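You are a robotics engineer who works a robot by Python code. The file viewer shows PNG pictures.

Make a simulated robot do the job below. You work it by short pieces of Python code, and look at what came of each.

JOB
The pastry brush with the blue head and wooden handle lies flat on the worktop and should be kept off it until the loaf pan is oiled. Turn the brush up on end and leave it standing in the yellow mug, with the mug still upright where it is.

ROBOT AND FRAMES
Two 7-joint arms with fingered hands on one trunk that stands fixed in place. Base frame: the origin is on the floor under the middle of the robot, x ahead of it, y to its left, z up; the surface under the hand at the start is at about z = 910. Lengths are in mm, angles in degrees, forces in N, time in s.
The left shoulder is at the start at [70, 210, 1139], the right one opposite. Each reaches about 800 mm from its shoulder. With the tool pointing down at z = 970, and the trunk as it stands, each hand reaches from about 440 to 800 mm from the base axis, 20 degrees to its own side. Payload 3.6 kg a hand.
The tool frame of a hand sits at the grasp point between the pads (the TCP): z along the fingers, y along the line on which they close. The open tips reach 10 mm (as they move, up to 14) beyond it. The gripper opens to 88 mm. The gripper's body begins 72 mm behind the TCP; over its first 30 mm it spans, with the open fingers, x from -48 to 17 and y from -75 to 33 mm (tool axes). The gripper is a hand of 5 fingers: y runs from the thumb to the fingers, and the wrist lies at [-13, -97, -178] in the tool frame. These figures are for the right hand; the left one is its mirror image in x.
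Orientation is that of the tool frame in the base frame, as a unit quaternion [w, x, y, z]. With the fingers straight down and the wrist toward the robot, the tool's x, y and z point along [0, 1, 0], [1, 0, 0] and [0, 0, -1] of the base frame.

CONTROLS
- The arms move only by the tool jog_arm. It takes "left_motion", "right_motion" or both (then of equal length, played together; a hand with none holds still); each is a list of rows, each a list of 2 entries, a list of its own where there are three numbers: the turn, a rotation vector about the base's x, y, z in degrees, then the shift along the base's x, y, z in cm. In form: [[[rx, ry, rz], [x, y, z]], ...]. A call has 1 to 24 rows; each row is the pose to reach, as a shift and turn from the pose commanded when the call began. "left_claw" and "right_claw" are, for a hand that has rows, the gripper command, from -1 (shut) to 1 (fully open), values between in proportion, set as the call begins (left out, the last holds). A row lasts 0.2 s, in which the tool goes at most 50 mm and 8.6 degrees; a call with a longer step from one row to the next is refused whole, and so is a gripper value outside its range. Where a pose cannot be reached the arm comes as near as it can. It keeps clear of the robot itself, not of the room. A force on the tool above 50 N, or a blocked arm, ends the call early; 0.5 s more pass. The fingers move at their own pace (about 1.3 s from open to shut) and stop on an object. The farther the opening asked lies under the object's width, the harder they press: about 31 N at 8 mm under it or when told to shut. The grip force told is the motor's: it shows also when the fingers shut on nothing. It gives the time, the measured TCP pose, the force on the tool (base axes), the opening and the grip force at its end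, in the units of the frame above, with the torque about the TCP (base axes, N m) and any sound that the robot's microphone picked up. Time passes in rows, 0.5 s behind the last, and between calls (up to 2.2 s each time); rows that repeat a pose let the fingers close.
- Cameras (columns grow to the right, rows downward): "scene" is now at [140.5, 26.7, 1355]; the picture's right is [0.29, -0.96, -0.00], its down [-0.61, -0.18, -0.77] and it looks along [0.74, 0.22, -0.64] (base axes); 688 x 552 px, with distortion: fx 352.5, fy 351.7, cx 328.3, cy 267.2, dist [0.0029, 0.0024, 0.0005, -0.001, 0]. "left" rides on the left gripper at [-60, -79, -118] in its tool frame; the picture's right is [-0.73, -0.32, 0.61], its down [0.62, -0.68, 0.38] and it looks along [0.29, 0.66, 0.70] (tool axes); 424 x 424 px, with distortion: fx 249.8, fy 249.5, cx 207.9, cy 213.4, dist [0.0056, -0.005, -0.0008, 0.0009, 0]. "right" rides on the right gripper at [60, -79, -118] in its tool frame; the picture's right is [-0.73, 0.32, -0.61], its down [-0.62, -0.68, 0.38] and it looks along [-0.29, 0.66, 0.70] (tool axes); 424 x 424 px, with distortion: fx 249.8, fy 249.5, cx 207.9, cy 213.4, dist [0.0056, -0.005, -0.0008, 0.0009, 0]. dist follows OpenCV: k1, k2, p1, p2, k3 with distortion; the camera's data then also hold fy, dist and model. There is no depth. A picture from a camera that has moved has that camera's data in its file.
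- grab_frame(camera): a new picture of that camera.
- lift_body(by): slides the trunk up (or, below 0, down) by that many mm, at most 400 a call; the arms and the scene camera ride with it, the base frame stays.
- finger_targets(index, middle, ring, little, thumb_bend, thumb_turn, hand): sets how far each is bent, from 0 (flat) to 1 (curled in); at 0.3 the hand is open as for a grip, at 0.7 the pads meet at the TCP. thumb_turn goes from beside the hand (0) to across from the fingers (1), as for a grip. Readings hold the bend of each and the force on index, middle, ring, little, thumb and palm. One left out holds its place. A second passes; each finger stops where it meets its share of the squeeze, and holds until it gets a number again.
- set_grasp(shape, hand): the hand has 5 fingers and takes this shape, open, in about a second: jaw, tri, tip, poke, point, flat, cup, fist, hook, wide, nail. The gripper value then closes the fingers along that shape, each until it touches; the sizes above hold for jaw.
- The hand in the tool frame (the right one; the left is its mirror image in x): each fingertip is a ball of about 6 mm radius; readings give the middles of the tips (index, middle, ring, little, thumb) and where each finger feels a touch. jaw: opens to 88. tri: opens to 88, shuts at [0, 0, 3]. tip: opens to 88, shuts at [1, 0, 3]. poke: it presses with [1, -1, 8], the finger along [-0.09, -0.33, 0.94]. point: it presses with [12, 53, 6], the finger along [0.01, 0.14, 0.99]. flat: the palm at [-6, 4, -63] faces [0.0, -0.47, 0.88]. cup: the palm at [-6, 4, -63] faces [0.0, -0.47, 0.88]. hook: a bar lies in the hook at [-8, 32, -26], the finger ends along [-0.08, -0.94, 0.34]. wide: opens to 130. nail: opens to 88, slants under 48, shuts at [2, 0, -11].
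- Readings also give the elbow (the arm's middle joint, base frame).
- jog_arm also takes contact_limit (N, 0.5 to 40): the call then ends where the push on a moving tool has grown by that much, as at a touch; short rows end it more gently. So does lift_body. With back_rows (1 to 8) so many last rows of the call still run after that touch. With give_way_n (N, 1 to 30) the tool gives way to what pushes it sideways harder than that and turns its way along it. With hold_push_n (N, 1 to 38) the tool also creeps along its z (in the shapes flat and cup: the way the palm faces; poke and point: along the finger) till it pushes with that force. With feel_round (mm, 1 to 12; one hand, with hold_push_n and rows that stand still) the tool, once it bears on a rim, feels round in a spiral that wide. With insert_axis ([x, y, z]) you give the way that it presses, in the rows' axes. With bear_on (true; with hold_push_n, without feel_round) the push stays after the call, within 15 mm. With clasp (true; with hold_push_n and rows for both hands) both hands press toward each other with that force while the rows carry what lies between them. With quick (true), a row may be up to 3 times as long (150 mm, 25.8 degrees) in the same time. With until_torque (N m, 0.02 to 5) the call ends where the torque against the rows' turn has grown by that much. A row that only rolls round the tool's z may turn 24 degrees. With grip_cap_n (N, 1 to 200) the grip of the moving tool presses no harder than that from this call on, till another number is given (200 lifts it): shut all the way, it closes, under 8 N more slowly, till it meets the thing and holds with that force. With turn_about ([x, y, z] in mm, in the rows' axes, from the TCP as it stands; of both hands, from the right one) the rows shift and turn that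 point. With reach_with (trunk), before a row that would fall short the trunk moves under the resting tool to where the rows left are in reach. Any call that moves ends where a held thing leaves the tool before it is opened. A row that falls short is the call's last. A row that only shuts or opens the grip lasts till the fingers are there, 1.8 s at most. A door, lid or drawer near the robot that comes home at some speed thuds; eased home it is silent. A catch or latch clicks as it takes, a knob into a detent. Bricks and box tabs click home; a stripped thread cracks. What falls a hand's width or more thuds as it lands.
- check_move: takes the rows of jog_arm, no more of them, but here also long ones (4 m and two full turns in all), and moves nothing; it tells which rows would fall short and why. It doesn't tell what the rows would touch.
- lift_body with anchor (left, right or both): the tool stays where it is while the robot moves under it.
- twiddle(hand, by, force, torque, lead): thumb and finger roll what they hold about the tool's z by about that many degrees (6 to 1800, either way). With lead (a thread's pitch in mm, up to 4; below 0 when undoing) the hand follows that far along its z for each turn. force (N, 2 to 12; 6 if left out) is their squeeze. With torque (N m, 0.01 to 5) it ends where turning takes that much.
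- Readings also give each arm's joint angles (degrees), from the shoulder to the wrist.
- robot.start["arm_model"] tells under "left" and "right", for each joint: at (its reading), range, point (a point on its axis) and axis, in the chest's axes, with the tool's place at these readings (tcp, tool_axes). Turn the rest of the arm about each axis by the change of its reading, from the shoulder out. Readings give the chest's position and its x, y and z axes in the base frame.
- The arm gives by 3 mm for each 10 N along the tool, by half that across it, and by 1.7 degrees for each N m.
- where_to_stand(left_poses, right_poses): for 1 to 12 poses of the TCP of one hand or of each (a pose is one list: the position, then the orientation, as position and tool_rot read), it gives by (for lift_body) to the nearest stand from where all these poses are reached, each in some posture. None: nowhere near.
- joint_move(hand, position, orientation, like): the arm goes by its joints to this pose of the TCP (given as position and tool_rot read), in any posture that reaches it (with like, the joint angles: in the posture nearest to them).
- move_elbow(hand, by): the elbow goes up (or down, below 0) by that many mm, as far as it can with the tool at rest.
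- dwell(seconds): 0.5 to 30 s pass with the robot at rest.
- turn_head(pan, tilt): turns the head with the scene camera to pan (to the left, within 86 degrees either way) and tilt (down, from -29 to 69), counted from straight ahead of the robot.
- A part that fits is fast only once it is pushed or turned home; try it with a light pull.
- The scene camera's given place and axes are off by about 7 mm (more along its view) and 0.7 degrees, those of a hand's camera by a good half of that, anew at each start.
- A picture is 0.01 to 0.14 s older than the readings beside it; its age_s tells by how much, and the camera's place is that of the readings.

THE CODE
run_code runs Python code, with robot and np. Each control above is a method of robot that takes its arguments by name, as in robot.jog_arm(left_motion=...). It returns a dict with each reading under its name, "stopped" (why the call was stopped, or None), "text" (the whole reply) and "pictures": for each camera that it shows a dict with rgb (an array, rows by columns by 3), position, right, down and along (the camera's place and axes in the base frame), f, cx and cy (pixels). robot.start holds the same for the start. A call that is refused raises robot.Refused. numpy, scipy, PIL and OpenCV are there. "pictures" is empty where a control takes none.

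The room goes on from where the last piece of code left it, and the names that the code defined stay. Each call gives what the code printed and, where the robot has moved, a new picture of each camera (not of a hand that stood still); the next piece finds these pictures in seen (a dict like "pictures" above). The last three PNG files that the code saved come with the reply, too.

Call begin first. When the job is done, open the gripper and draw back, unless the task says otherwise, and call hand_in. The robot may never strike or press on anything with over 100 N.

Request:
begin()

```text
The code runs in /workdir/runs/start0.
time_s: 0.0
left_position: [442.4, 245.1, 1175.7]
left_tool_rot: [-0.001, 0.707, 0.707, 0.0]
left_force: [-0.2, 0.7, -0.1]
left_torque: [-0.01, -0.01, -0.01]
left_gripper_width: 87.6
left_grip_force: 0.0
left_shape: jaw
left_bend: [0.3, 0.3, 0.3, 0.3, 0.3, 0.97]
left_finger forces: [0.0, 0.0, 0.0, 0.1, 0.0, 0.0]
left_fingertips: [[-4.9, 49.4, 2.0], [9.1, 50.3, 2.4], [22.7, 50.1, -0.4], [35.8, 47.8, -16.3], [-0.5, -49.1, 1.5]]
left_joint angles: [-5.9, 128.6, 32.7, 119.6, 107.4, -62.9, 49.8]
left_elbow: [116.0, 440.2, 1338.7]
right_position: [457.0, -118.9, 1156.4]
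right_tool_rot: [0.0, 0.708, 0.706, 0.0]
right_force: [0.2, -0.6, -0.4]
right_torque: [0.01, 0.03, -0.02]
right_gripper_width: 87.6
right_grip_force: 0.0
right_shape: jaw
right_bend: [0.3, 0.3, 0.3, 0.3, 0.3, 0.97]
right_finger forces: [0.1, 0.1, 0.1, 0.0, 0.0, 0.2]
right_fingertips: [[4.7, 48.9, 2.0], [-9.1, 50.1, 3.7], [-22.8, 49.5, -0.6], [-36.2, 48.3, -16.1], [-0.4, -49.9, 1.0]]
right_joint angles: [135.3, 43.5, -102.9, 118.6, -88.1, 80.9, -105.8]
right_elbow: [245.8, -400.4, 1310.0]
trunk travel left (down, up): [-675.0, 265.0]
chest position: [3.2, 0.7, 1139.6]
chest axes: [[1.0, -0.0002, -0.0021], [0.0002, 1.0, -0.0004], [0.0021, 0.0004, 1.0]]
head pan, tilt: [16.7, 39.7]
at 0 s; pictures: scene, right, left
```

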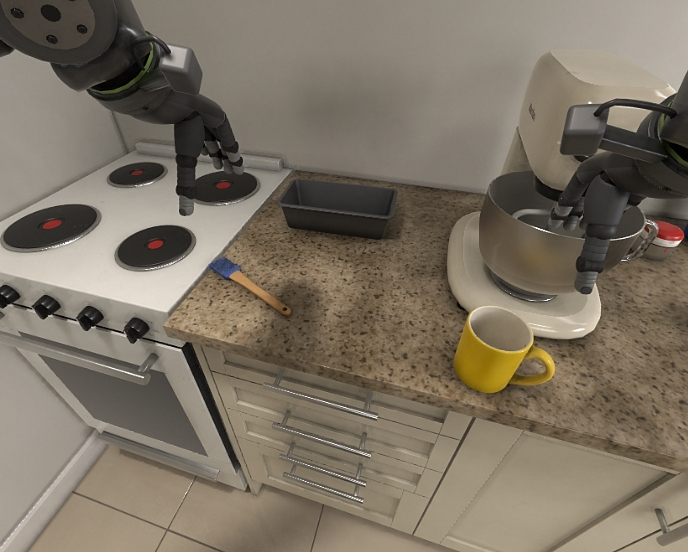

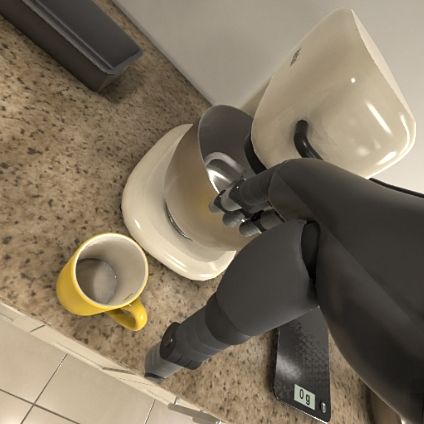

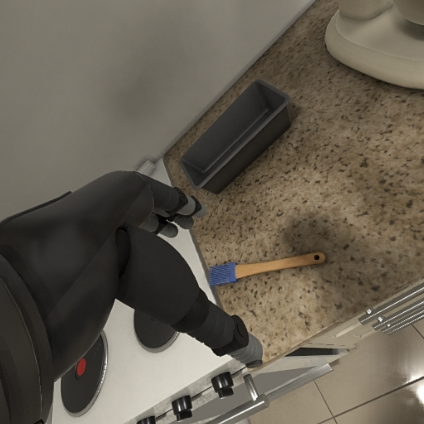

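```python
import numpy as np, cv2
from PIL import Image
from scipy.spatial.transform import Rotation as Rot
S=robot.start
print(S.keys())
P0=S['pictures']
for k,p in P0.items():
    print(k,{a:(b if a!='rgb' else b.shape) for a,b in p.items()})
print(S['arm_model'])
def crop(p,box,s,name):
    im=Image.fromarray(np.asarray(p['rgb']).astype(np.uint8)).crop(box)
    im=im.resize((im.width*s,im.height*s),Image.BICUBIC); im.save(name)
crop(P0['scene'],(190,235,320,335),7,'a.png')
crop(P0['scene'],(435,285,575,405),7,'b.png')
crop(P0['left'],(190,225,350,315),6,'c.png')
```

```text
dict_keys(['stopped', 'text', 'time_s', 'left_position', 'left_tool_rot', 'left_force', 'left_torque', 'left_gripper_width', 'left_grip_force', 'left_shape', 'left_bend', 'left_finger forces', 'left_fingertips', 'left_joint angles', 'left_elbow', 'right_position', 'right_tool_rot', 'right_force', 'right_torque', 'right_gripper_width', 'right_grip_force', 'right_shape', 'right_bend', 'right_finger forces', 'right_fingertips', 'right_joint angles', 'right_elbow', 'trunk travel left (down, up)', 'chest position', 'chest axes', 'head pan, tilt', 'pictures', 'arm_model'])
scene {'position': array([ 140.5,   26.7, 1355. ]), 'right': array([ 2.869e-01, -9.580e-01, -2.000e-04]), 'down': array([-0.614 , -0.1837, -0.7677]), 'along': array([ 0.7353,  0.2204, -0.6409]), 'f': 352.5, 'cx': 328.3, 'cy': 267.2, 'fy': 351.7, 'dist': array([ 0.0029,  0.0024,  0.0005, -0.001 ,  0.    ]), 'model': 'radial', 'age_s': 0.114, 'rgb': (552, 688, 3)}
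right {'position': array([ 376.7,  -59.8, 1273.5]), 'right': array([ 0.3216, -0.7269,  0.6068]), 'down': array([-0.683 , -0.6219, -0.383 ]), 'along': array([ 0.6558, -0.2912, -0.6965]), 'f': 249.8, 'cx': 207.9, 'cy': 213.4, 'fy': 249.5, 'dist': array([ 0.0056, -0.005 , -0.0008,  0.0009,  0.    ]), 'model': 'radial', 'age_s': 0.136, 'rgb': (424, 424, 3)}
left {'position': array([ 363.4,  184.7, 1293.8]), 'right': array([-0.3241, -0.7267, -0.6056]), 'down': array([-0.6828,  0.6228, -0.382 ]), 'along': array([ 0.6548,  0.2898, -0.6981]), 'f': 249.8, 'cx': 207.9, 'cy': 213.4, 'fy': 249.5, 'dist': array([ 0.0056, -0.005 , -0.0008,  0.0009,  0.    ]), 'model': 'radial', 'age_s': 0.124, 'rgb': (424, 424, 3)}
{'left': {'at': [-5.91, 128.62, 32.72, 119.64, 107.4, -62.89, 49.77], 'range': [[-66.0, 170.0], [-23.0, 147.0], [-147.0, 147.0], [2.0, 144.0], [-164.0, 164.0], [-81.0, 81.0], [-172.0, 172.0]], 'point': [[67.7, 141.9, 0.3], [67.7, 209.9, 0.4], [73.5, 281.8, 57.5], [112.6, 439.7, 200.7], [195.2, 391.2, 219.7], [340.4, 256.6, 216.6], [373.7, 256.7, 172.8]], 'axis': [[0.0, -1.0, -0.0004], [0.9949, 0.0, -0.101], [-0.063, -0.7811, -0.6212], [0.4714, 0.5253, -0.7084], [-0.7334, 0.6796, 0.0159], [-0.6084, -0.6457, -0.4615], [-0.6042, -0.0002, 0.7968]], 'slides': [False, False, False, False, False, False, False], 'tcp': [437.8, 244.1, 39.1], 'tool_axes': [[0.0001, 1.0, 0.0003], [1.0, -0.0001, 0.003], [0.003, 0.0003, -1.0]]}, 'right': {'at': [135.35, 43.51, -102.88, 118.55, -88.11, 80.87, -105.77], 'range': [[-66.0, 170.0], [-23.0, 147.0], [-147.0, 147.0], [2.0, 144.0], [-164.0, 164.0], [-81.0, 81.0], [-172.0, 172.0]], 'point': [[67.7, -142.8, 0.2], [67.7, -210.7, 0.2], [114.5, -274.1, 47.8], [242.0, -401.4, 168.1], [292.7, -320.6, 189.2], [354.0, -132.5, 196.3], [387.3, -132.5, 152.5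]], 'axis': [[0.0, -1.0, -0.0004], [0.7128, 0.0003, -0.7014], [0.5086, -0.6887, 0.5167], [-0.5873, 0.1613, 0.7932], [0.3099, 0.9501, 0.0362], [-0.7667, 0.2722, -0.5815], [0.6044, 0.0003, -0.7967]], 'slides': [False, False, False, False, False, False, False], 'tcp': [451.5, -119.8, 18.8], 'tool_axes': [[0.0002, 1.0, 0.0005], [1.0, -0.0002, 0.0032], [0.0032, 0.0005, -1.0]]}}
at 0 s; pictures: a.png, b.png, c.png
```

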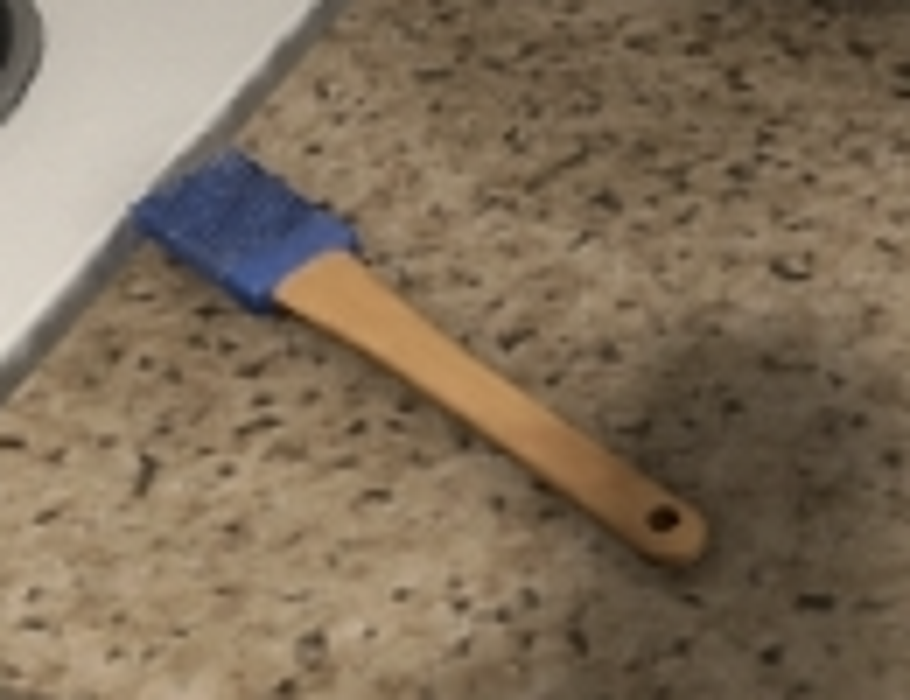

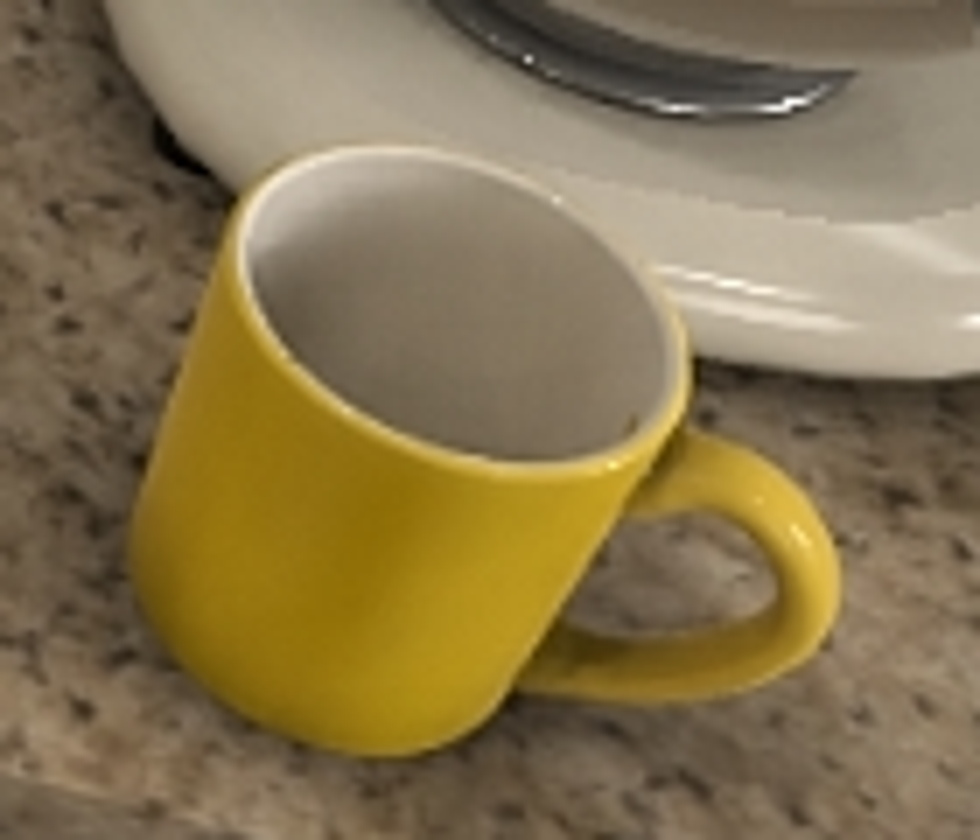

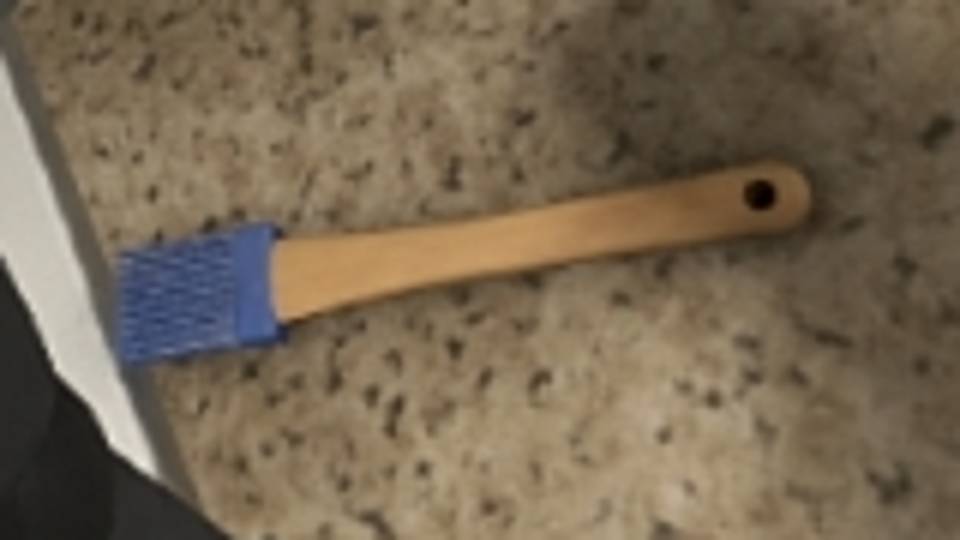

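```python
def Kof(p): return np.array([[p['f'],0,p['cx']],[0,p.get('fy',p['f']),p['cy']],[0,0,1.]])
def ray(p,u,v):
    x,y=cv2.undistortPoints(np.array([[[u,v]]],float),Kof(p),np.array(p['dist'],float))[0,0]
    d=np.array(p['right'])*x+np.array(p['down'])*y+np.array(p['along'])
    return np.array(p['position'],float),d/np.linalg.norm(d)
def onz(p,u,v,z):
    o,d=ray(p,u,v); return o+d*(z-o[2])/d[2]
def tri(*obs):
    A=np.zeros((3,3));b=np.zeros(3);rs=[ray(*o) for o in obs]
    for o,d in rs:
        M=np.eye(3)-np.outer(d,d);A+=M;b+=M@o
    X=np.linalg.solve(A,b)
    return X,[round(float(np.linalg.norm(np.cross(X-o,d))),1) for o,d in rs]
def proj(p,X):
    X=np.atleast_2d(np.array(X,float))-np.array(p['position'])
    C=np.stack([X@np.array(p['right']),X@np.array(p['down']),X@np.array(p['along'])],1)
    uv,_=cv2.projectPoints(C,np.zeros(3),np.zeros(3),Kof(p),np.array(p['dist'],float))
    return uv[:,0]
np.set_printoptions(precision=1,suppress=True)
sc,L,R=P0['scene'],P0['left'],P0['right']
def cp(x0,y0,s): return lambda u,v:(x0+(u+.5)/s-.5,y0+(v+.5)/s-.5)
a=cp(190,235,7); c=cp(190,225,6); b=cp(435,285,7)
for n,ua,uc in [('hole',(663,518),(759,194)),('neckmid',(305,270),(272,280)),('cornerfar',(237,152),(120,252)),('cornernear',(133,208),(122,362)),('end',(698,545),(811,196))]:
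    print(n,tri((sc,*a(*ua)),(L,*c(*uc))),onz(sc,*a(*ua),918),onz(L,*c(*uc),918))
crop(R,(45,220,165,345),7,'a.png')
```

```text
hole (array([505.2, 213.5, 928.6]), [1.6, 1.6]) [515.5 217.  918. ] [508.3 215.5 918. ]
neckmid (array([560.2, 335.7, 931. ]), [0.6, 0.6]) [573.4 344.6 918. ] [566.9 341.6 918. ]
cornerfar (array([596.5, 375.7, 934.2]), [0.8, 0.8]) [614.4 388.5 918. ] [606.6 385.  918. ]
cornernear (array([564. , 387.4, 937. ]), [0.4, 0.4]) [583.5 403.4 918. ] [574.5 398.6 918. ]
end (array([499. , 203.5, 928.1]), [2.8, 2.8]) [509.6 205.6 918. ] [501.  206.2 918. ]
at 0 s; pictures: a.png
```

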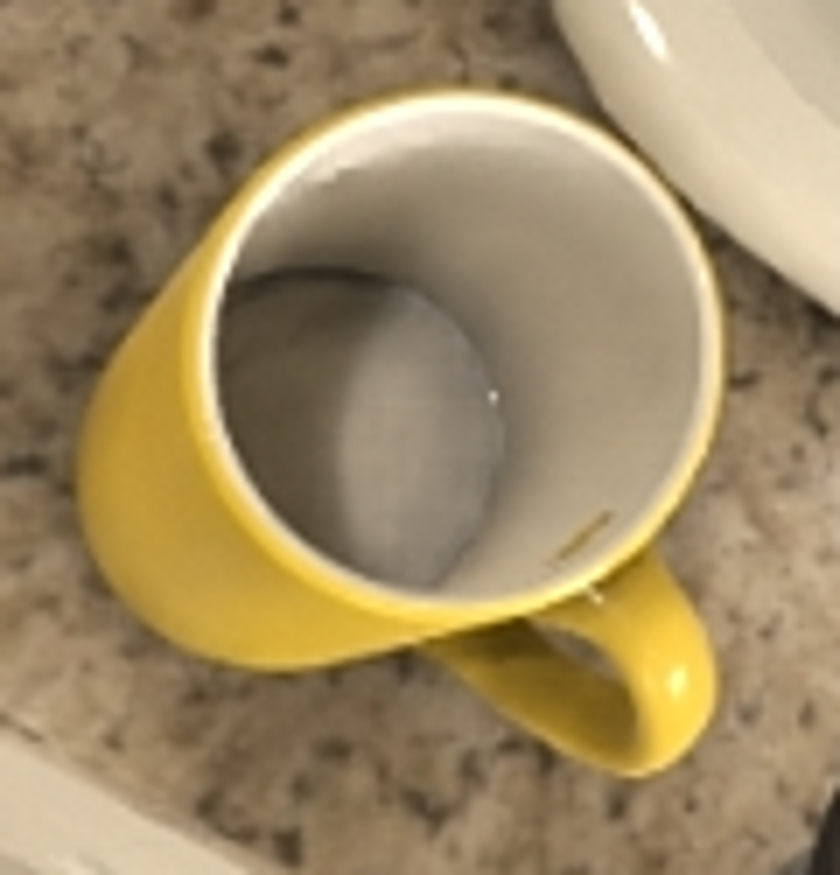

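```python
from scipy.optimize import least_squares
r_=cp(45,220,7)
rimR=[r_(*q) for q in [(460,90),(560,105),(660,180),(715,290),(722,380),(690,480),(620,562),(520,608),(440,618),(340,592),(250,520),(198,430),(190,340),(230,215),(330,125)]]
rimS=[b(*q) for q in [(370,142),(480,160),(580,210),(660,290),(692,370),(660,440),(600,472),(530,481),(440,468),(350,425),(270,350),(230,260),(245,195),(300,155)]]
def fitc(pts):
    pts=np.array(pts);A=np.c_[2*pts[:,:2],np.ones(len(pts))];s=np.linalg.lstsq(A,(pts[:,:2]**2).sum(1),rcond=None)[0]
    r=np.sqrt(s[2]+s[0]**2+s[1]**2);return s[:2],r,np.std(np.linalg.norm(pts[:,:2]-s[:2],axis=1))
for z in (990,1000,1005,1010,1015,1020,1030):
    print(z,fitc([onz(R,*q,z) for q in rimR]),fitc([onz(sc,*q,z) for q in rimS]))
print('counter edge',[onz(sc,*q,910) for q in [(165,325),(400,385),(680,465)]])
print('pan',[onz(sc,*q,910) for q in [(290,227),(382,238)]])
print('mixer base',[onz(sc,*q,915) for q in [(450,285),(560,338),(598,320)]])
```

```text
990 (array([ 484.7, -102.4]), np.float64(42.09992305417254), np.float64(0.2977267896930287)) (array([ 504. , -103.7]), np.float64(41.54156222098628), np.float64(0.47714435618419687))
1000 (array([ 480.9, -100.9]), np.float64(40.61491694996729), np.float64(0.2872249628958864)) (array([ 494. , -100.1]), np.float64(40.40343722862603), np.float64(0.46407190806899473))
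1005 (array([ 479. , -100.1]), np.float64(39.87241389786041), np.float64(0.28197404949733634)) (array([489. , -98.3]), np.float64(39.8343747324449), np.float64(0.4575356840113827))
1010 (array([477.1, -99.4]), np.float64(39.129910845758104), np.float64(0.2767231360987805)) (array([484.1, -96.5]), np.float64(39.26531223627051), np.float64(0.45099945995372487))
1015 (array([475.1, -98.6]), np.float64(38.387407793653715), np.float64(0.27147222270021054)) (array([479.1, -94.7]), np.float64(38.696249740094885), np.float64(0.44446323589609943))
1020 (array([473.2, -97.9]), np.float64(37.64490474154915), np.float64(0.26622130930165255)) (array([474.1, -92.9]), np.float64(38.127187243908594), np.float64(0.4379270118384338))
1030 (array([469.4, -96.4]), np.float64(36.1598986373457), np.float64(0.2557194825045183)) (array([464.1, -89.4]), np.float64(36.98906225155499), np.float64(0.42485456372305247))
counter edge [array([431.9, 394.1, 910. ]), array([432. ,   8.9, 910. ]), array([ 422.3, -319.9,  910. ])]
pan [array([763.4, 304.6, 910. ]), array([780.5,  95.8, 910. ])]
mixer base [array([660.5, -50.9, 915. ]), array([ 583.4, -220.1,  915. ]), array([ 642.7, -287.4,  915. ])]
at 0 s; pictures: none, as the robot has not moved
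```

```python
state=dict(S)
def upd(r):
    for k,v in r.items():
        if k not in('pictures',): state[k]=v
    return r
def q2R(q): return Rot.from_quat([q[1],q[2],q[3],q[0]])
def R2q(R_):
    q=R_.as_quat(); return [float(q[3]),float(q[0]),float(q[1]),float(q[2])]
def pose(h): return np.array(state[h+'_position'],float),q2R(state[h+'_tool_rot'])
Rdown=Rot.from_matrix(np.array([[0,1,0],[1,0,0],[0,0,-1.]]).T)
def Rz(a): return Rot.from_euler('z',a,degrees=True)
def rows_to(h,wps,mm=35,deg=7,start=None):
    p0,R0=start or pose(h); pa,Ra=p0,R0; rows=[]
    for pb,Rb in wps:
        pb=np.array(pb,float); Rb=Ra if Rb is None else Rb
        rv=(Rb*Ra.inv()).as_rotvec()
        n=max(1,int(np.ceil(max(np.linalg.norm(pb-pa)/mm,np.degrees(np.linalg.norm(rv))/deg))))
        for i in range(1,n+1):
            t=i/n; Rt=Rot.from_rotvec(rv*t)*Ra
            rows.append([np.degrees((Rt*R0.inv()).as_rotvec()).tolist(),((pa+(pb-pa)*t-p0)/10).tolist()])
        pa,Ra=pb,Rb
    return rows
def brief(r,h):
    print('stopped:',r.get('stopped'))
    for k in ('position','tool_rot','force','torque','gripper_width','grip_force','finger forces','joint angles','elbow'):
        print('  ',k,r.get(h+'_'+k))
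def go(h,wps,mm=35,deg=7,show=True,**kw):
    rows=rows_to(h,wps,mm,deg)
    r=upd(robot.jog_arm(**{h+'_motion':rows},**kw))
    if show: brief(r,h)
    return r
def chk(h,wps,mm=35,deg=7):
    r=robot.check_move(**{h+'_motion':rows_to(h,wps,mm,deg)}); print(r['text']); return r
Rg=Rz(-25)*Rdown
chk('left',[((552,318,1040),Rg),((552,318,915),Rg)])
def Rup(az,sgn=1):
    z=np.array([np.cos(np.radians(az)),np.sin(np.radians(az)),0]);x=np.array([0,0,sgn*1.]);return Rot.from_matrix(np.array([x,np.cross(z,x),z]).T)
for sgn in (1,-1):
  for az in (0,-20,-45,-70,-90):
    q=R2q(Rup(az,sgn))
    print(sgn,az,robot.where_to_stand(left_poses=[[477,-98,1050]+q,[477,-98,1180]+q])['text'])
chk('right',[((400,-330,1170),Rz(45)*Rdown)])
```

```text
every row is in reach
left fingertips at the last pose, as now bent (base frame): [[593.0, 292.0, 914.0], [600.0, 304.0, 913.0], [606.0, 317.0, 916.0], [610.0, 330.0, 932.0], [506.0, 339.0, 915.0]]
1 0 by: 0.0
1 -20 by: 0.0
1 -45 by: 0.0
1 -70 by: 0.0
1 -90 by: 0.0
-1 0 by: None
-1 -20 by: None
-1 -45 by: -200.0
-1 -70 by: 0.0
-1 -90 by: 0.0
right hand would fall short: row 6, 7 (row 6: joint 6, 7 at its end (1 is at the shoulder); short by 17.0 mm and 3.0 degrees; another posture of the arm reaches the last pose; with reach_with the robot looks for a place from which the rows are in reach)
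right fingertips at the last pose, as now bent (base frame): [[429.0, -292.0, 1168.0], [440.0, -301.0, 1167.0], [450.0, -311.0, 1170.0], [457.0, -322.0, 1186.0], [363.0, -366.0, 1169.0]]
at 0 s; pictures: scene
```

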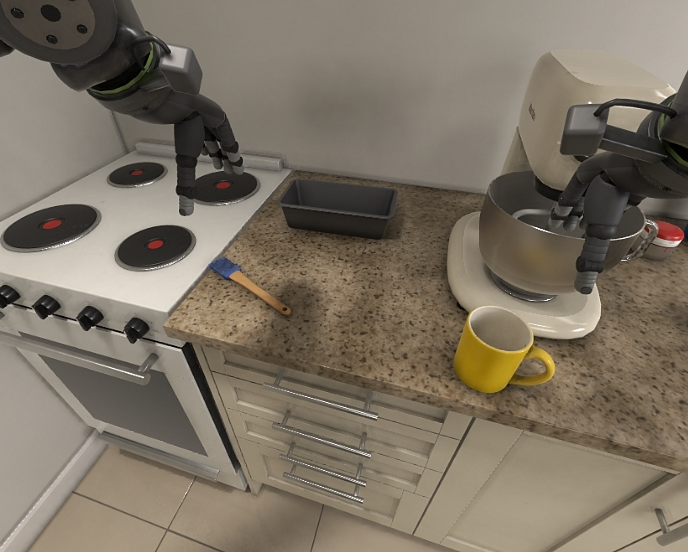

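```python
r=go('left',[((530,300,1060),Rg)])
for p,aa in [((420,-330,1170),20),((430,-340,1170),35),((440,-350,1170),45),((420,-300,1170),30)]:
    print(p,aa); chk('right',[(p,Rz(aa)*Rdown)])
```

```text
stopped: None
   position [528.7, 300.5, 1060.8]
   tool_rot [0.001, 0.843, 0.538, 0.0]
   force [-0.7, -0.2, -0.3]
   torque [-0.01, 0.0, 0.0]
   gripper_width 87.6
   grip_force 0.1
   finger forces [0.1, 0.0, 0.0, 0.0, 0.0, 0.1]
   joint angles [-31.7, 119.3, 33.7, 104.7, 109.8, -45.5, 6.0]
   elbow [176.7, 470.4, 1268.4]
(420, -330, 1170) 20
every row is in reach
right fingertips at the last pose, as now bent (base frame): [[462.0, -309.0, 1168.0], [468.0, -322.0, 1167.0], [473.0, -335.0, 1170.0], [475.0, -348.0, 1186.0], [371.0, -348.0, 1169.0]]
(430, -340, 1170) 35
right hand would fall short: row 7 (row 7: joint 6, 7 at its end (1 is at the shoulder); short by 32.0 mm and 5.0 degrees; another posture of the arm reaches the last pose; with reach_with the robot looks for a place from which the rows are in reach)
right fingertips at the last pose, as now bent (base frame): [[465.0, -309.0, 1168.0], [474.0, -320.0, 1167.0], [482.0, -331.0, 1170.0], [488.0, -343.0, 1186.0], [387.0, -370.0, 1169.0]]
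(440, -350, 1170) 45
right hand would fall short: row 6, 7 (row 6: joint 6, 7 at its end (1 is at the shoulder); short by 31.0 mm and 6.0 degrees; another posture of the arm reaches the last pose; with reach_with the robot looks for a place from which the rows are in reach)
right fingertips at the last pose, as now bent (base frame): [[469.0, -313.0, 1168.0], [479.0, -322.0, 1167.0], [489.0, -332.0, 1170.0], [497.0, -342.0, 1186.0], [403.0, -386.0, 1169.0]]
(420, -300, 1170) 30
every row is in reach
right fingertips at the last pose, as now bent (base frame): [[458.0, -272.0, 1168.0], [466.0, -284.0, 1167.0], [473.0, -296.0, 1170.0], [477.0, -308.0, 1186.0], [375.0, -326.0, 1169.0]]
at 2 s; pictures: scene, left
```

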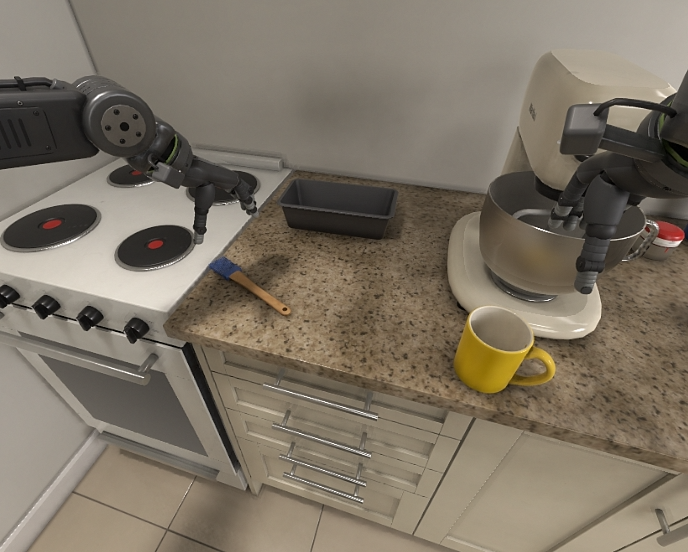

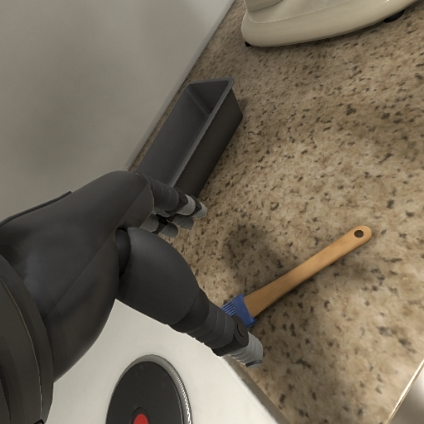

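```python
L1=seen['left']
r=go('right',[((410,-310,1170),Rz(25)*Rdown)])
r=upd(robot.set_grasp(shape='nail',hand='left')); print(r['text'])
r=go('left',[((535,315,990),Rg)])
print(state['left_fingertips'])
L2=robot.grab_frame(camera='left')['pictures']['left']
crop(L1,(205,205,395,345),5,'a.png')
crop(L2,(150,170,424,400),4,'b.png')
```

```text
stopped: None
   position [408.2, -311.7, 1171.6]
   tool_rot [-0.002, 0.536, 0.844, 0.0]
   force [-0.7, 0.9, 0.3]
   torque [0.02, 0.0, 0.0]
   gripper_width 87.7
   grip_force 0.1
   finger forces [0.0, 0.0, 0.0, 0.1, 0.0, 0.0]
   joint angles [155.6, 80.2, -118.3, 116.4, -71.9, 81.6, -166.4]
   elbow [113.4, -508.2, 1202.7]
time_s: 5.7
left_position: [529.4, 300.4, 1062.4]
left_tool_rot: [0.0, 0.843, 0.538, 0.001]
left_force: [0.5, -0.5, -0.8]
left_torque: [-0.01, 0.0, 0.05]
left_gripper_width: 87.3
left_grip_force: 0.0
left_shape: nail
left_bend: [0.3, 0.92, 0.93, 0.93, 0.33, 0.97]
left_finger forces: [0.0, 0.0, 0.0, 0.1, 0.0, 0.0]
left_fingertips: [[-0.9, 48.5, 1.8], [7.1, -2.0, -38.3], [20.8, -5.7, -43.1], [30.8, -7.2, -46.7], [-0.5, -49.1, 1.5]]
left_joint angles: [-31.6, 119.4, 33.9, 104.5, 110.1, -45.8, 5.8]
left_elbow: [176.7, 470.4, 1268.4]
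right_position: [408.3, -311.7, 1171.8]
right_tool_rot: [-0.002, 0.536, 0.844, 0.0]
right_force: [0.5, -1.1, 0.0]
right_torque: [-0.01, 0.0, -0.01]
right_gripper_width: 87.7
right_grip_force: 0.1
right_shape: jaw
right_bend: [0.3, 0.3, 0.3, 0.3, 0.3, 0.97]
right_finger forces: [0.0, 0.1, 0.1, 0.1, 0.1, 0.1]
right_fingertips: [[4.7, 48.9, 2.0], [-9.1, 50.1, 3.7], [-22.8, 49.5, -0.6], [-36.2, 48.3, -16.1], [-0.4, -49.9, 1.0]]
right_joint angles: [155.6, 80.1, -118.3, 116.4, -71.9, 81.6, -166.4]
right_elbow: [116.8, -507.5, 1203.4]
trunk travel left (down, up): [-675.0, 265.0]
chest position: [2.6, -0.0, 1137.3]
chest axes: [[1.0, 0.0, -0.0019], [0.0, 1.0, 0.0001], [0.0019, -0.0001, 1.0]]
head pan, tilt: [16.7, 39.7]
stopped: None
   position [533.9, 313.8, 989.6]
   tool_rot [-0.001, 0.843, 0.537, 0.001]
   force [0.7, 0.2, -1.2]
   torque [0.02, -0.01, 0.03]
   gripper_width 87.8
   grip_force 0.0
   finger forces [0.0, 0.0, 0.0, 0.0, 0.1, 0.1]
   joint angles [-39.0, 117.7, 30.2, 104.9, 104.8, -36.5, 5.3]
   elbow [185.6, 475.1, 1242.7]
[[0.1, 49.0, 2.1], [6.1, -3.5, -38.4], [19.4, -7.0, -46.2], [30.4, -7.5, -51.7], [-0.5, -49.1, 1.5]]
at 7 s; pictures: scene, right, left, a.png, b.png
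```

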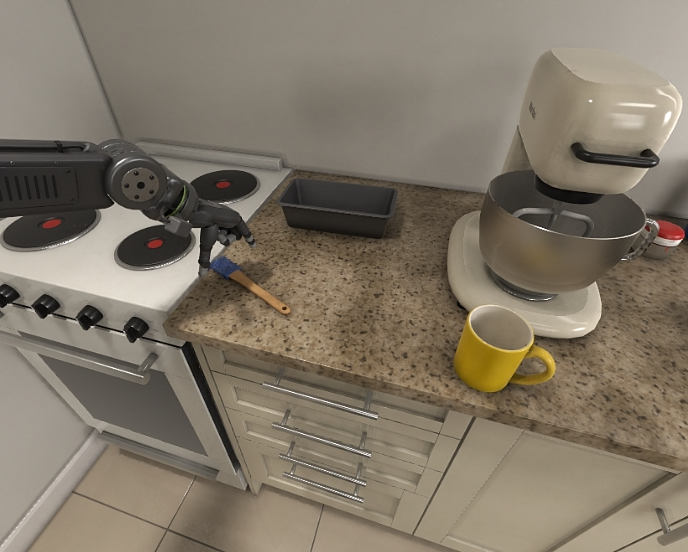

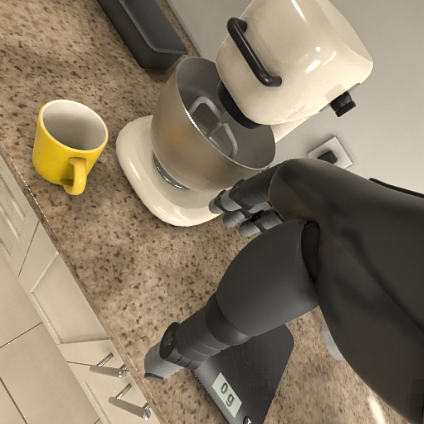

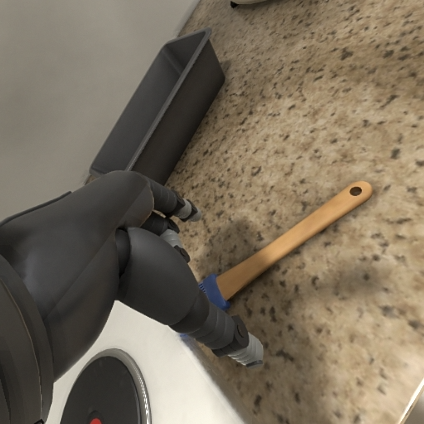

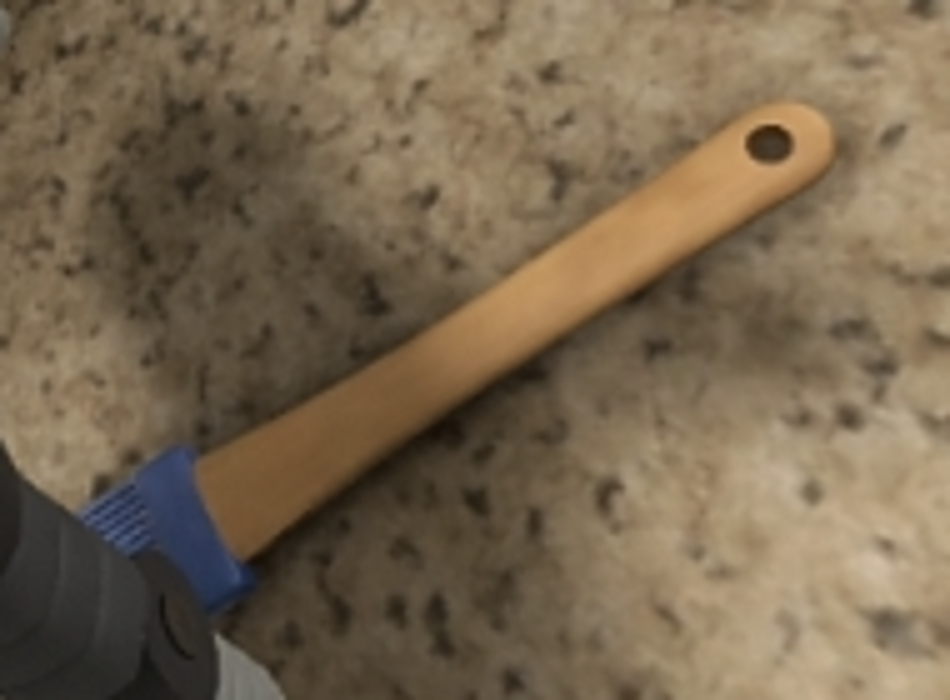

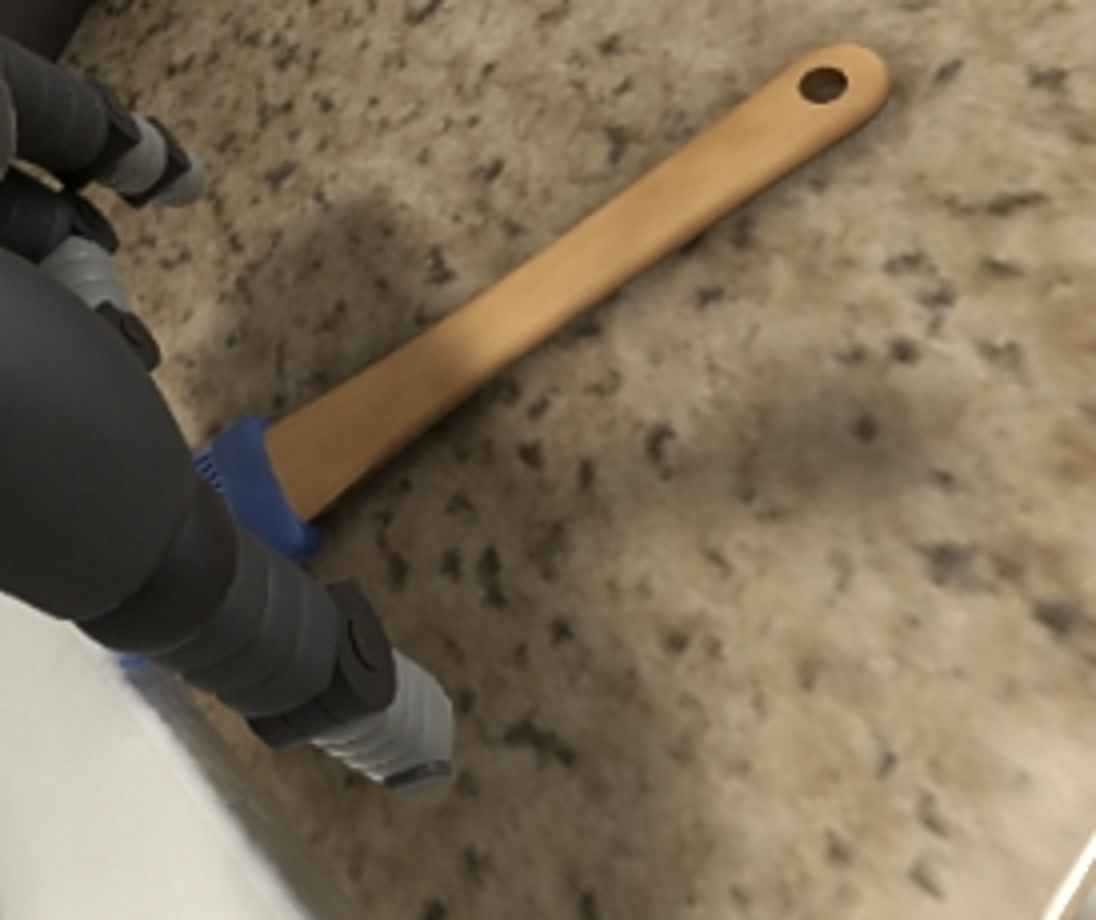

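```python
R1=seen['right']; sc1=seen['scene']
c1=cp(205,205,5); c2=cp(150,170,4)
print('hole',tri((L,*c(759,194)),(L1,*c1(768,143)),(L2,*c2(823,85))))
print('neck far',tri((L,*c(273,242)),(L1,*c1(195,462)),(L2,*c2(265,432))))
print('neck near',tri((L,*c(278,320)),(L1,*c1(243,562)),(L2,*c2(305,520))))
def ortho(p,z,x0,x1,y0,y1,s):
    xs=np.arange(x1,x0,-1/s); ys=np.arange(y1,y0,-1/s)
    X,Y=np.meshgrid(xs,ys,indexing='ij')
    uv=proj(p,np.stack([X.ravel(),Y.ravel(),np.full(X.size,z)],1)).reshape(*X.shape,2).astype(np.float32)
    return cv2.remap(np.asarray(p['rgb']).astype(np.uint8),uv[...,0],uv[...,1],cv2.INTER_CUBIC)
def g(im):
    im=cv2.cvtColor(im,cv2.COLOR_RGB2GRAY).astype(np.float32); return im-cv2.GaussianBlur(im,(0,0),8)
for z in (900,905,910,915,920):
    A,B,C=[g(ortho(p,z,555,635,170,260,2)) for p in (L,L1,L2)]
    w=cv2.createHanningWindow(A.shape[::-1],cv2.CV_32F)
    print(z,[np.round(np.array(cv2.phaseCorrelate(u.copy(),v.copy(),w)[0])/2,1) for u,v in((A,B),(A,C),(B,C))])
im=np.hstack([ortho(p,920,470,630,180,410,3) for p in (L,L2)]); Image.fromarray(im).save('a.png')
crop(R1,(20,85,125,205),7,'b.png')
```

```text
hole (array([512. , 215.8, 911.4]), [1.1, 0.9, 0.5])
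neck far (array([577.4, 335.8, 918.1]), [0.7, 1.3, 0.8])
neck near (array([555.9, 345.2, 918. ]), [0.4, 0.7, 0.3])
900 [array([ 1.5, -2.1]), array([ 0.9, -2.5]), array([-0.5, -0.6])]
905 [array([ 0. , -2.1]), array([-1.1, -2. ]), array([-1.1,  0.2])]
910 [array([-1.5, -2. ]), array([-3.5, -0.9]), array([-1.9,  1.2])]
915 [array([-3.1, -2. ]), array([-5.7,  0.1]), array([-2.6,  2.1])]
920 [array([-4.8, -1.9]), array([-8.3,  1.3]), array([-3.5,  3.2])]
at 7 s; pictures: a.png, b.png
```

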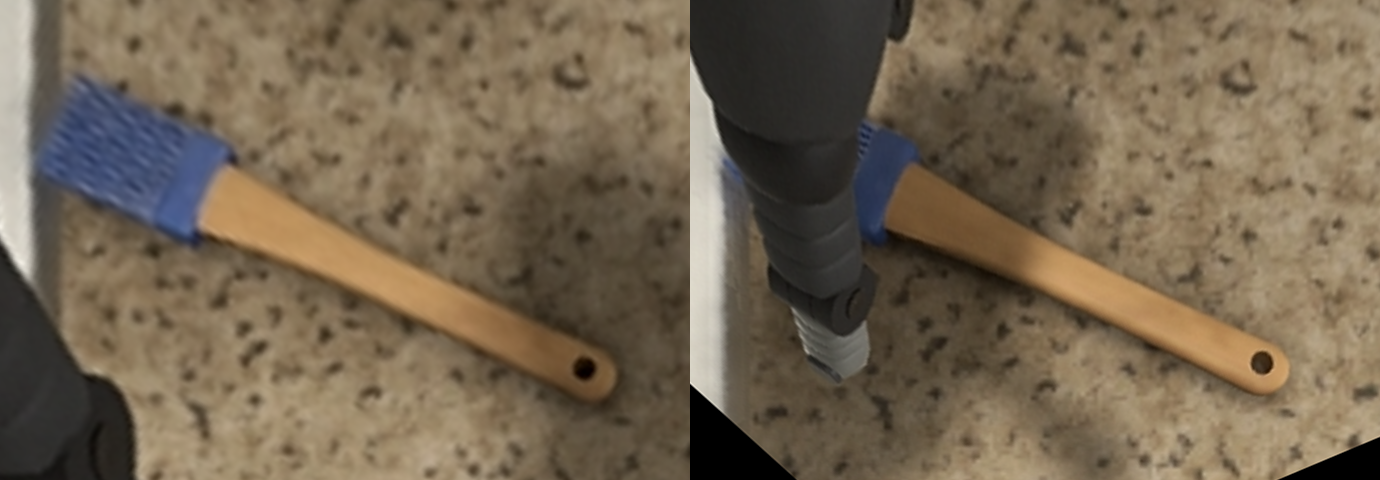

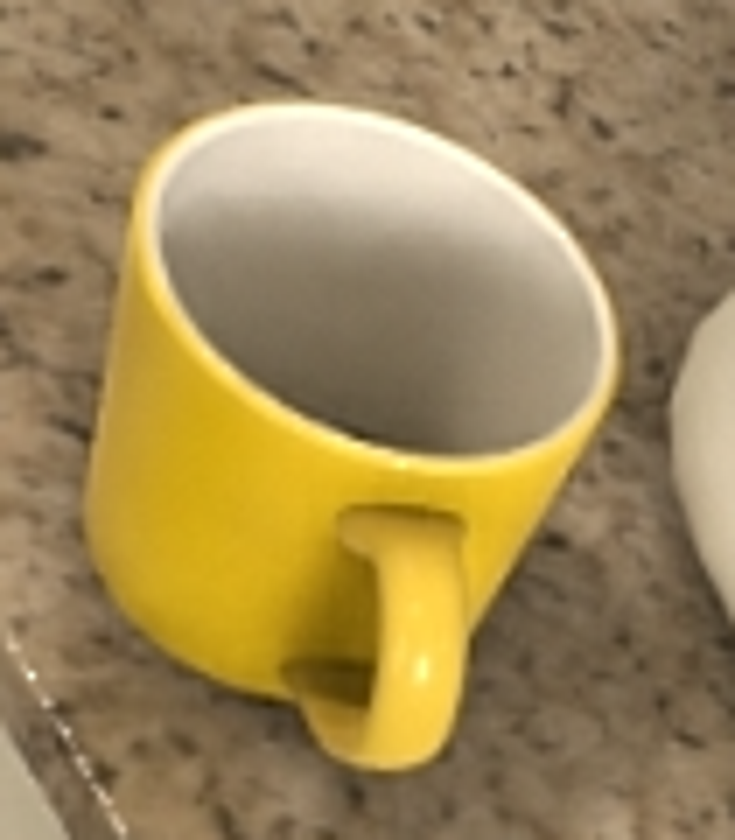

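```python
c3=cp(20,85,7)
rimR1=[c3(*q) for q in [(300,100),(400,118),(500,175),(580,250),(620,340),(605,410),(550,458),(470,477),(380,460),(290,420),(200,345),(145,260),(140,195),(190,125)]]
for z in (995,1000,1005,1010,1015):
    print(z,fitc([onz(R,*q,z) for q in rimR])[:2],fitc([onz(R1,*q,z) for q in rimR1])[:2])
u=np.array([.401,.916,0]); E=np.array([507.6,205.7,0]); G=E+126*u
Rg=Rz(-23.6)*Rdown
print(G)
r=go('left',[((G[0],G[1],945),Rg)],mm=20,left_claw=-0.12)
r=upd(robot.dwell(seconds=0.6))
print(state['left_fingertips'],state['left_gripper_width'],state['left_position'])
def over(p,pts,box,s,name):
    im=Image.fromarray(np.asarray(p['rgb']).astype(np.uint8)).crop(box); im=np.array(im.resize((im.width*s,im.height*s),Image.BICUBIC))
    for q in proj(p,pts):
        cv2.drawMarker(im,(int((q[0]-box[0]+.5)*s),int((q[1]-box[1]+.5)*s)),(0,255,0),cv2.MARKER_CROSS,12,1)
    Image.fromarray(im).save(name)
def tips(h='left'):
    p,R_=pose(h); return p+R_.apply(np.array(state[h+'_fingertips']))
L3=robot.grab_frame(camera='left')['pictures']['left']
over(L3,np.vstack([tips()[[0,4]],[G[0],G[1],916],[512,215.8,911.4]]),(130,110,424,380),4,'a.png')
```

```text
995 (array([ 482.8, -101.6]), np.float64(41.35742000207292)) (array([484.6, -93.3]), np.float64(41.25511715027447))
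1000 (array([ 480.9, -100.9]), np.float64(40.61491694996729)) (array([481.6, -96.6]), np.float64(40.55182500656523))
1005 (array([ 479. , -100.1]), np.float64(39.87241389786041)) (array([ 478.6, -100. ]), np.float64(39.84853286284715))
1010 (array([477.1, -99.4]), np.float64(39.129910845758104)) (array([ 475.6, -103.4]), np.float64(39.145240719136616))
1015 (array([475.1, -98.6]), np.float64(38.387407793653715)) (array([ 472.7, -106.8]), np.float64(38.44194857542311))
[558.1 321.1   0. ]
stopped: None
   position [558.1, 320.8, 942.5]
   tool_rot [0.001, 0.839, 0.544, -0.003]
   force [-0.2, -0.4, 1.0]
   torque [0.0, 0.0, -0.02]
   gripper_width 40.1
   grip_force 0.1
   finger forces [0.0, 0.0, 0.0, 0.1, 0.0, 0.0]
   joint angles [-49.5, 121.4, 31.7, 98.4, 106.3, -29.4, 2.9]
   elbow [218.6, 464.2, 1227.6]
[[-1.8, 25.1, -9.3], [7.1, -2.9, -39.3], [20.9, -5.8, -45.8], [31.6, -7.0, -52.2], [0.5, -25.9, -10.9]] 39.5 [558.4, 320.5, 942.8]
at 9 s; pictures: scene, left, a.png
```

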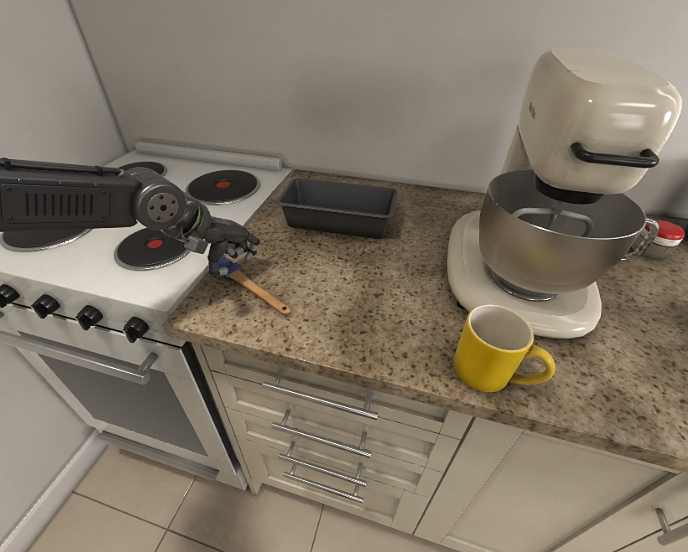

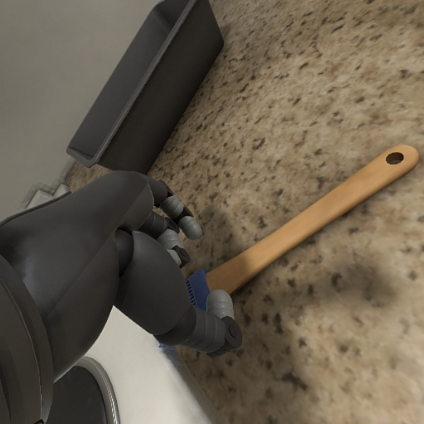

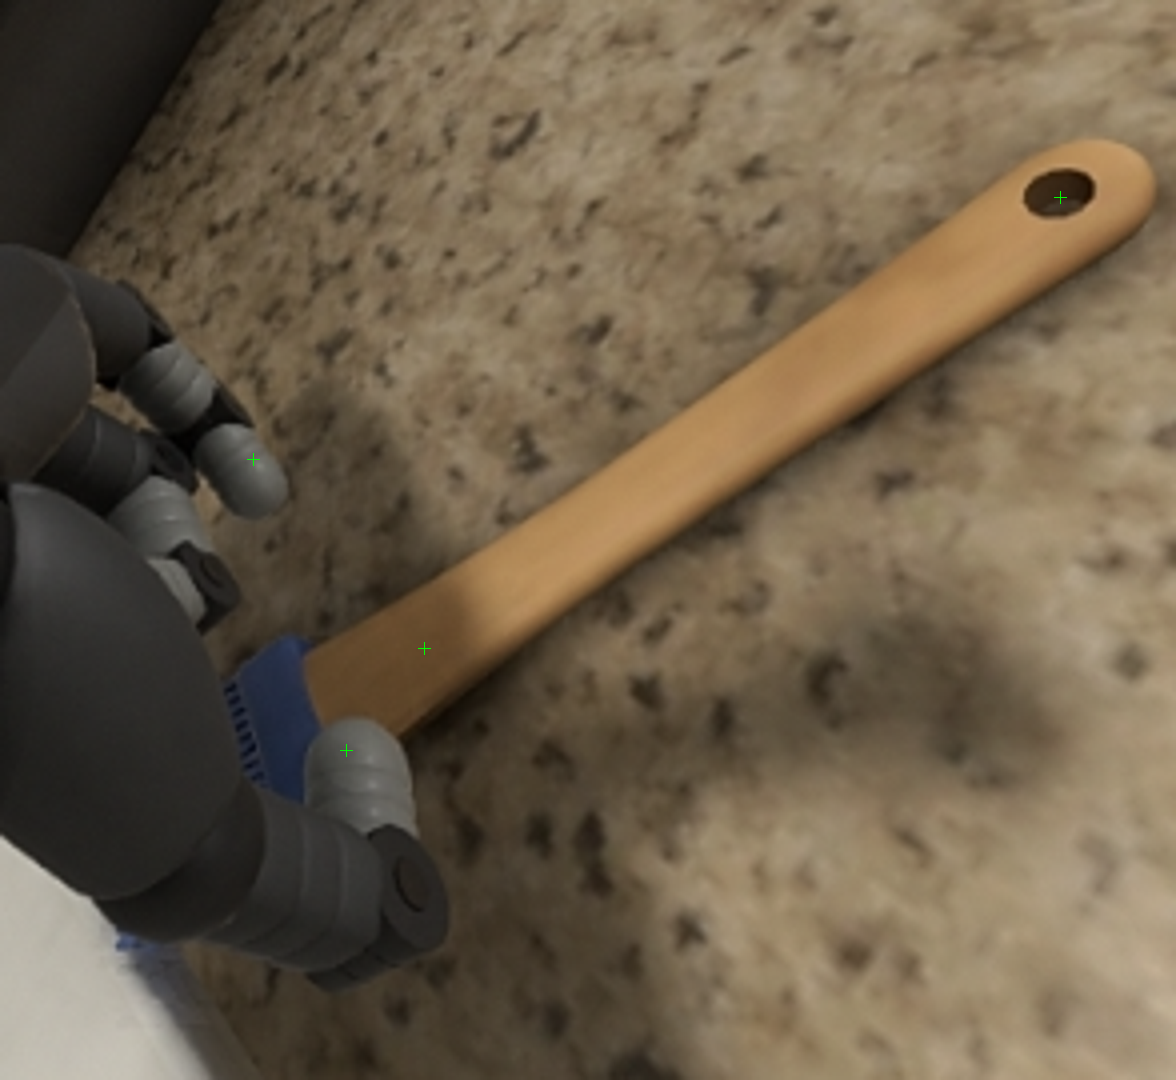

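```python
r=go('left',[((G[0],G[1],960),Rg)],mm=20,show=False)
r=upd(robot.set_grasp(shape='tri',hand='left'))
print(state['left_fingertips'])
r=go('left',[((G[0],G[1],955),Rg),((G[0],G[1],950),Rg),((G[0],G[1],945),Rg)],mm=20,left_claw=-0.1)
r=upd(robot.dwell(seconds=0.6))
print(state['left_fingertips'],state['left_gripper_width'],state['left_position'])
L4=robot.grab_frame(camera='left')['pictures']['left']
over(L4,np.vstack([tips()[[0,1,4]],[G[0],G[1],916],[512,215.8,911.4]]),(130,110,424,380),4,'a.png')
```

```text
[[-5.9, 48.0, 2.2], [6.5, 45.1, 3.8], [20.9, -5.8, -45.8], [31.6, -7.0, -52.2], [-1.0, -49.9, 1.1]]
stopped: None
   position [558.2, 320.4, 943.9]
   tool_rot [-0.001, 0.837, 0.547, 0.001]
   force [0.9, 0.7, 0.0]
   torque [0.02, 0.0, -0.01]
   gripper_width 42.4
   grip_force 7.6
   finger forces [0.0, 0.1, 0.0, 0.1, 0.1, 0.0]
   joint angles [-48.8, 121.6, 31.1, 98.9, 105.1, -29.1, 4.4]
   elbow [216.6, 461.8, 1234.6]
[[-7.4, 24.9, 2.9], [6.5, 25.2, 2.8], [20.7, -5.5, -46.8], [30.9, -6.0, -51.5], [0.5, -26.4, 2.1]] 39.9 [558.3, 320.3, 944.1]
at 12 s; pictures: scene, a.png
```

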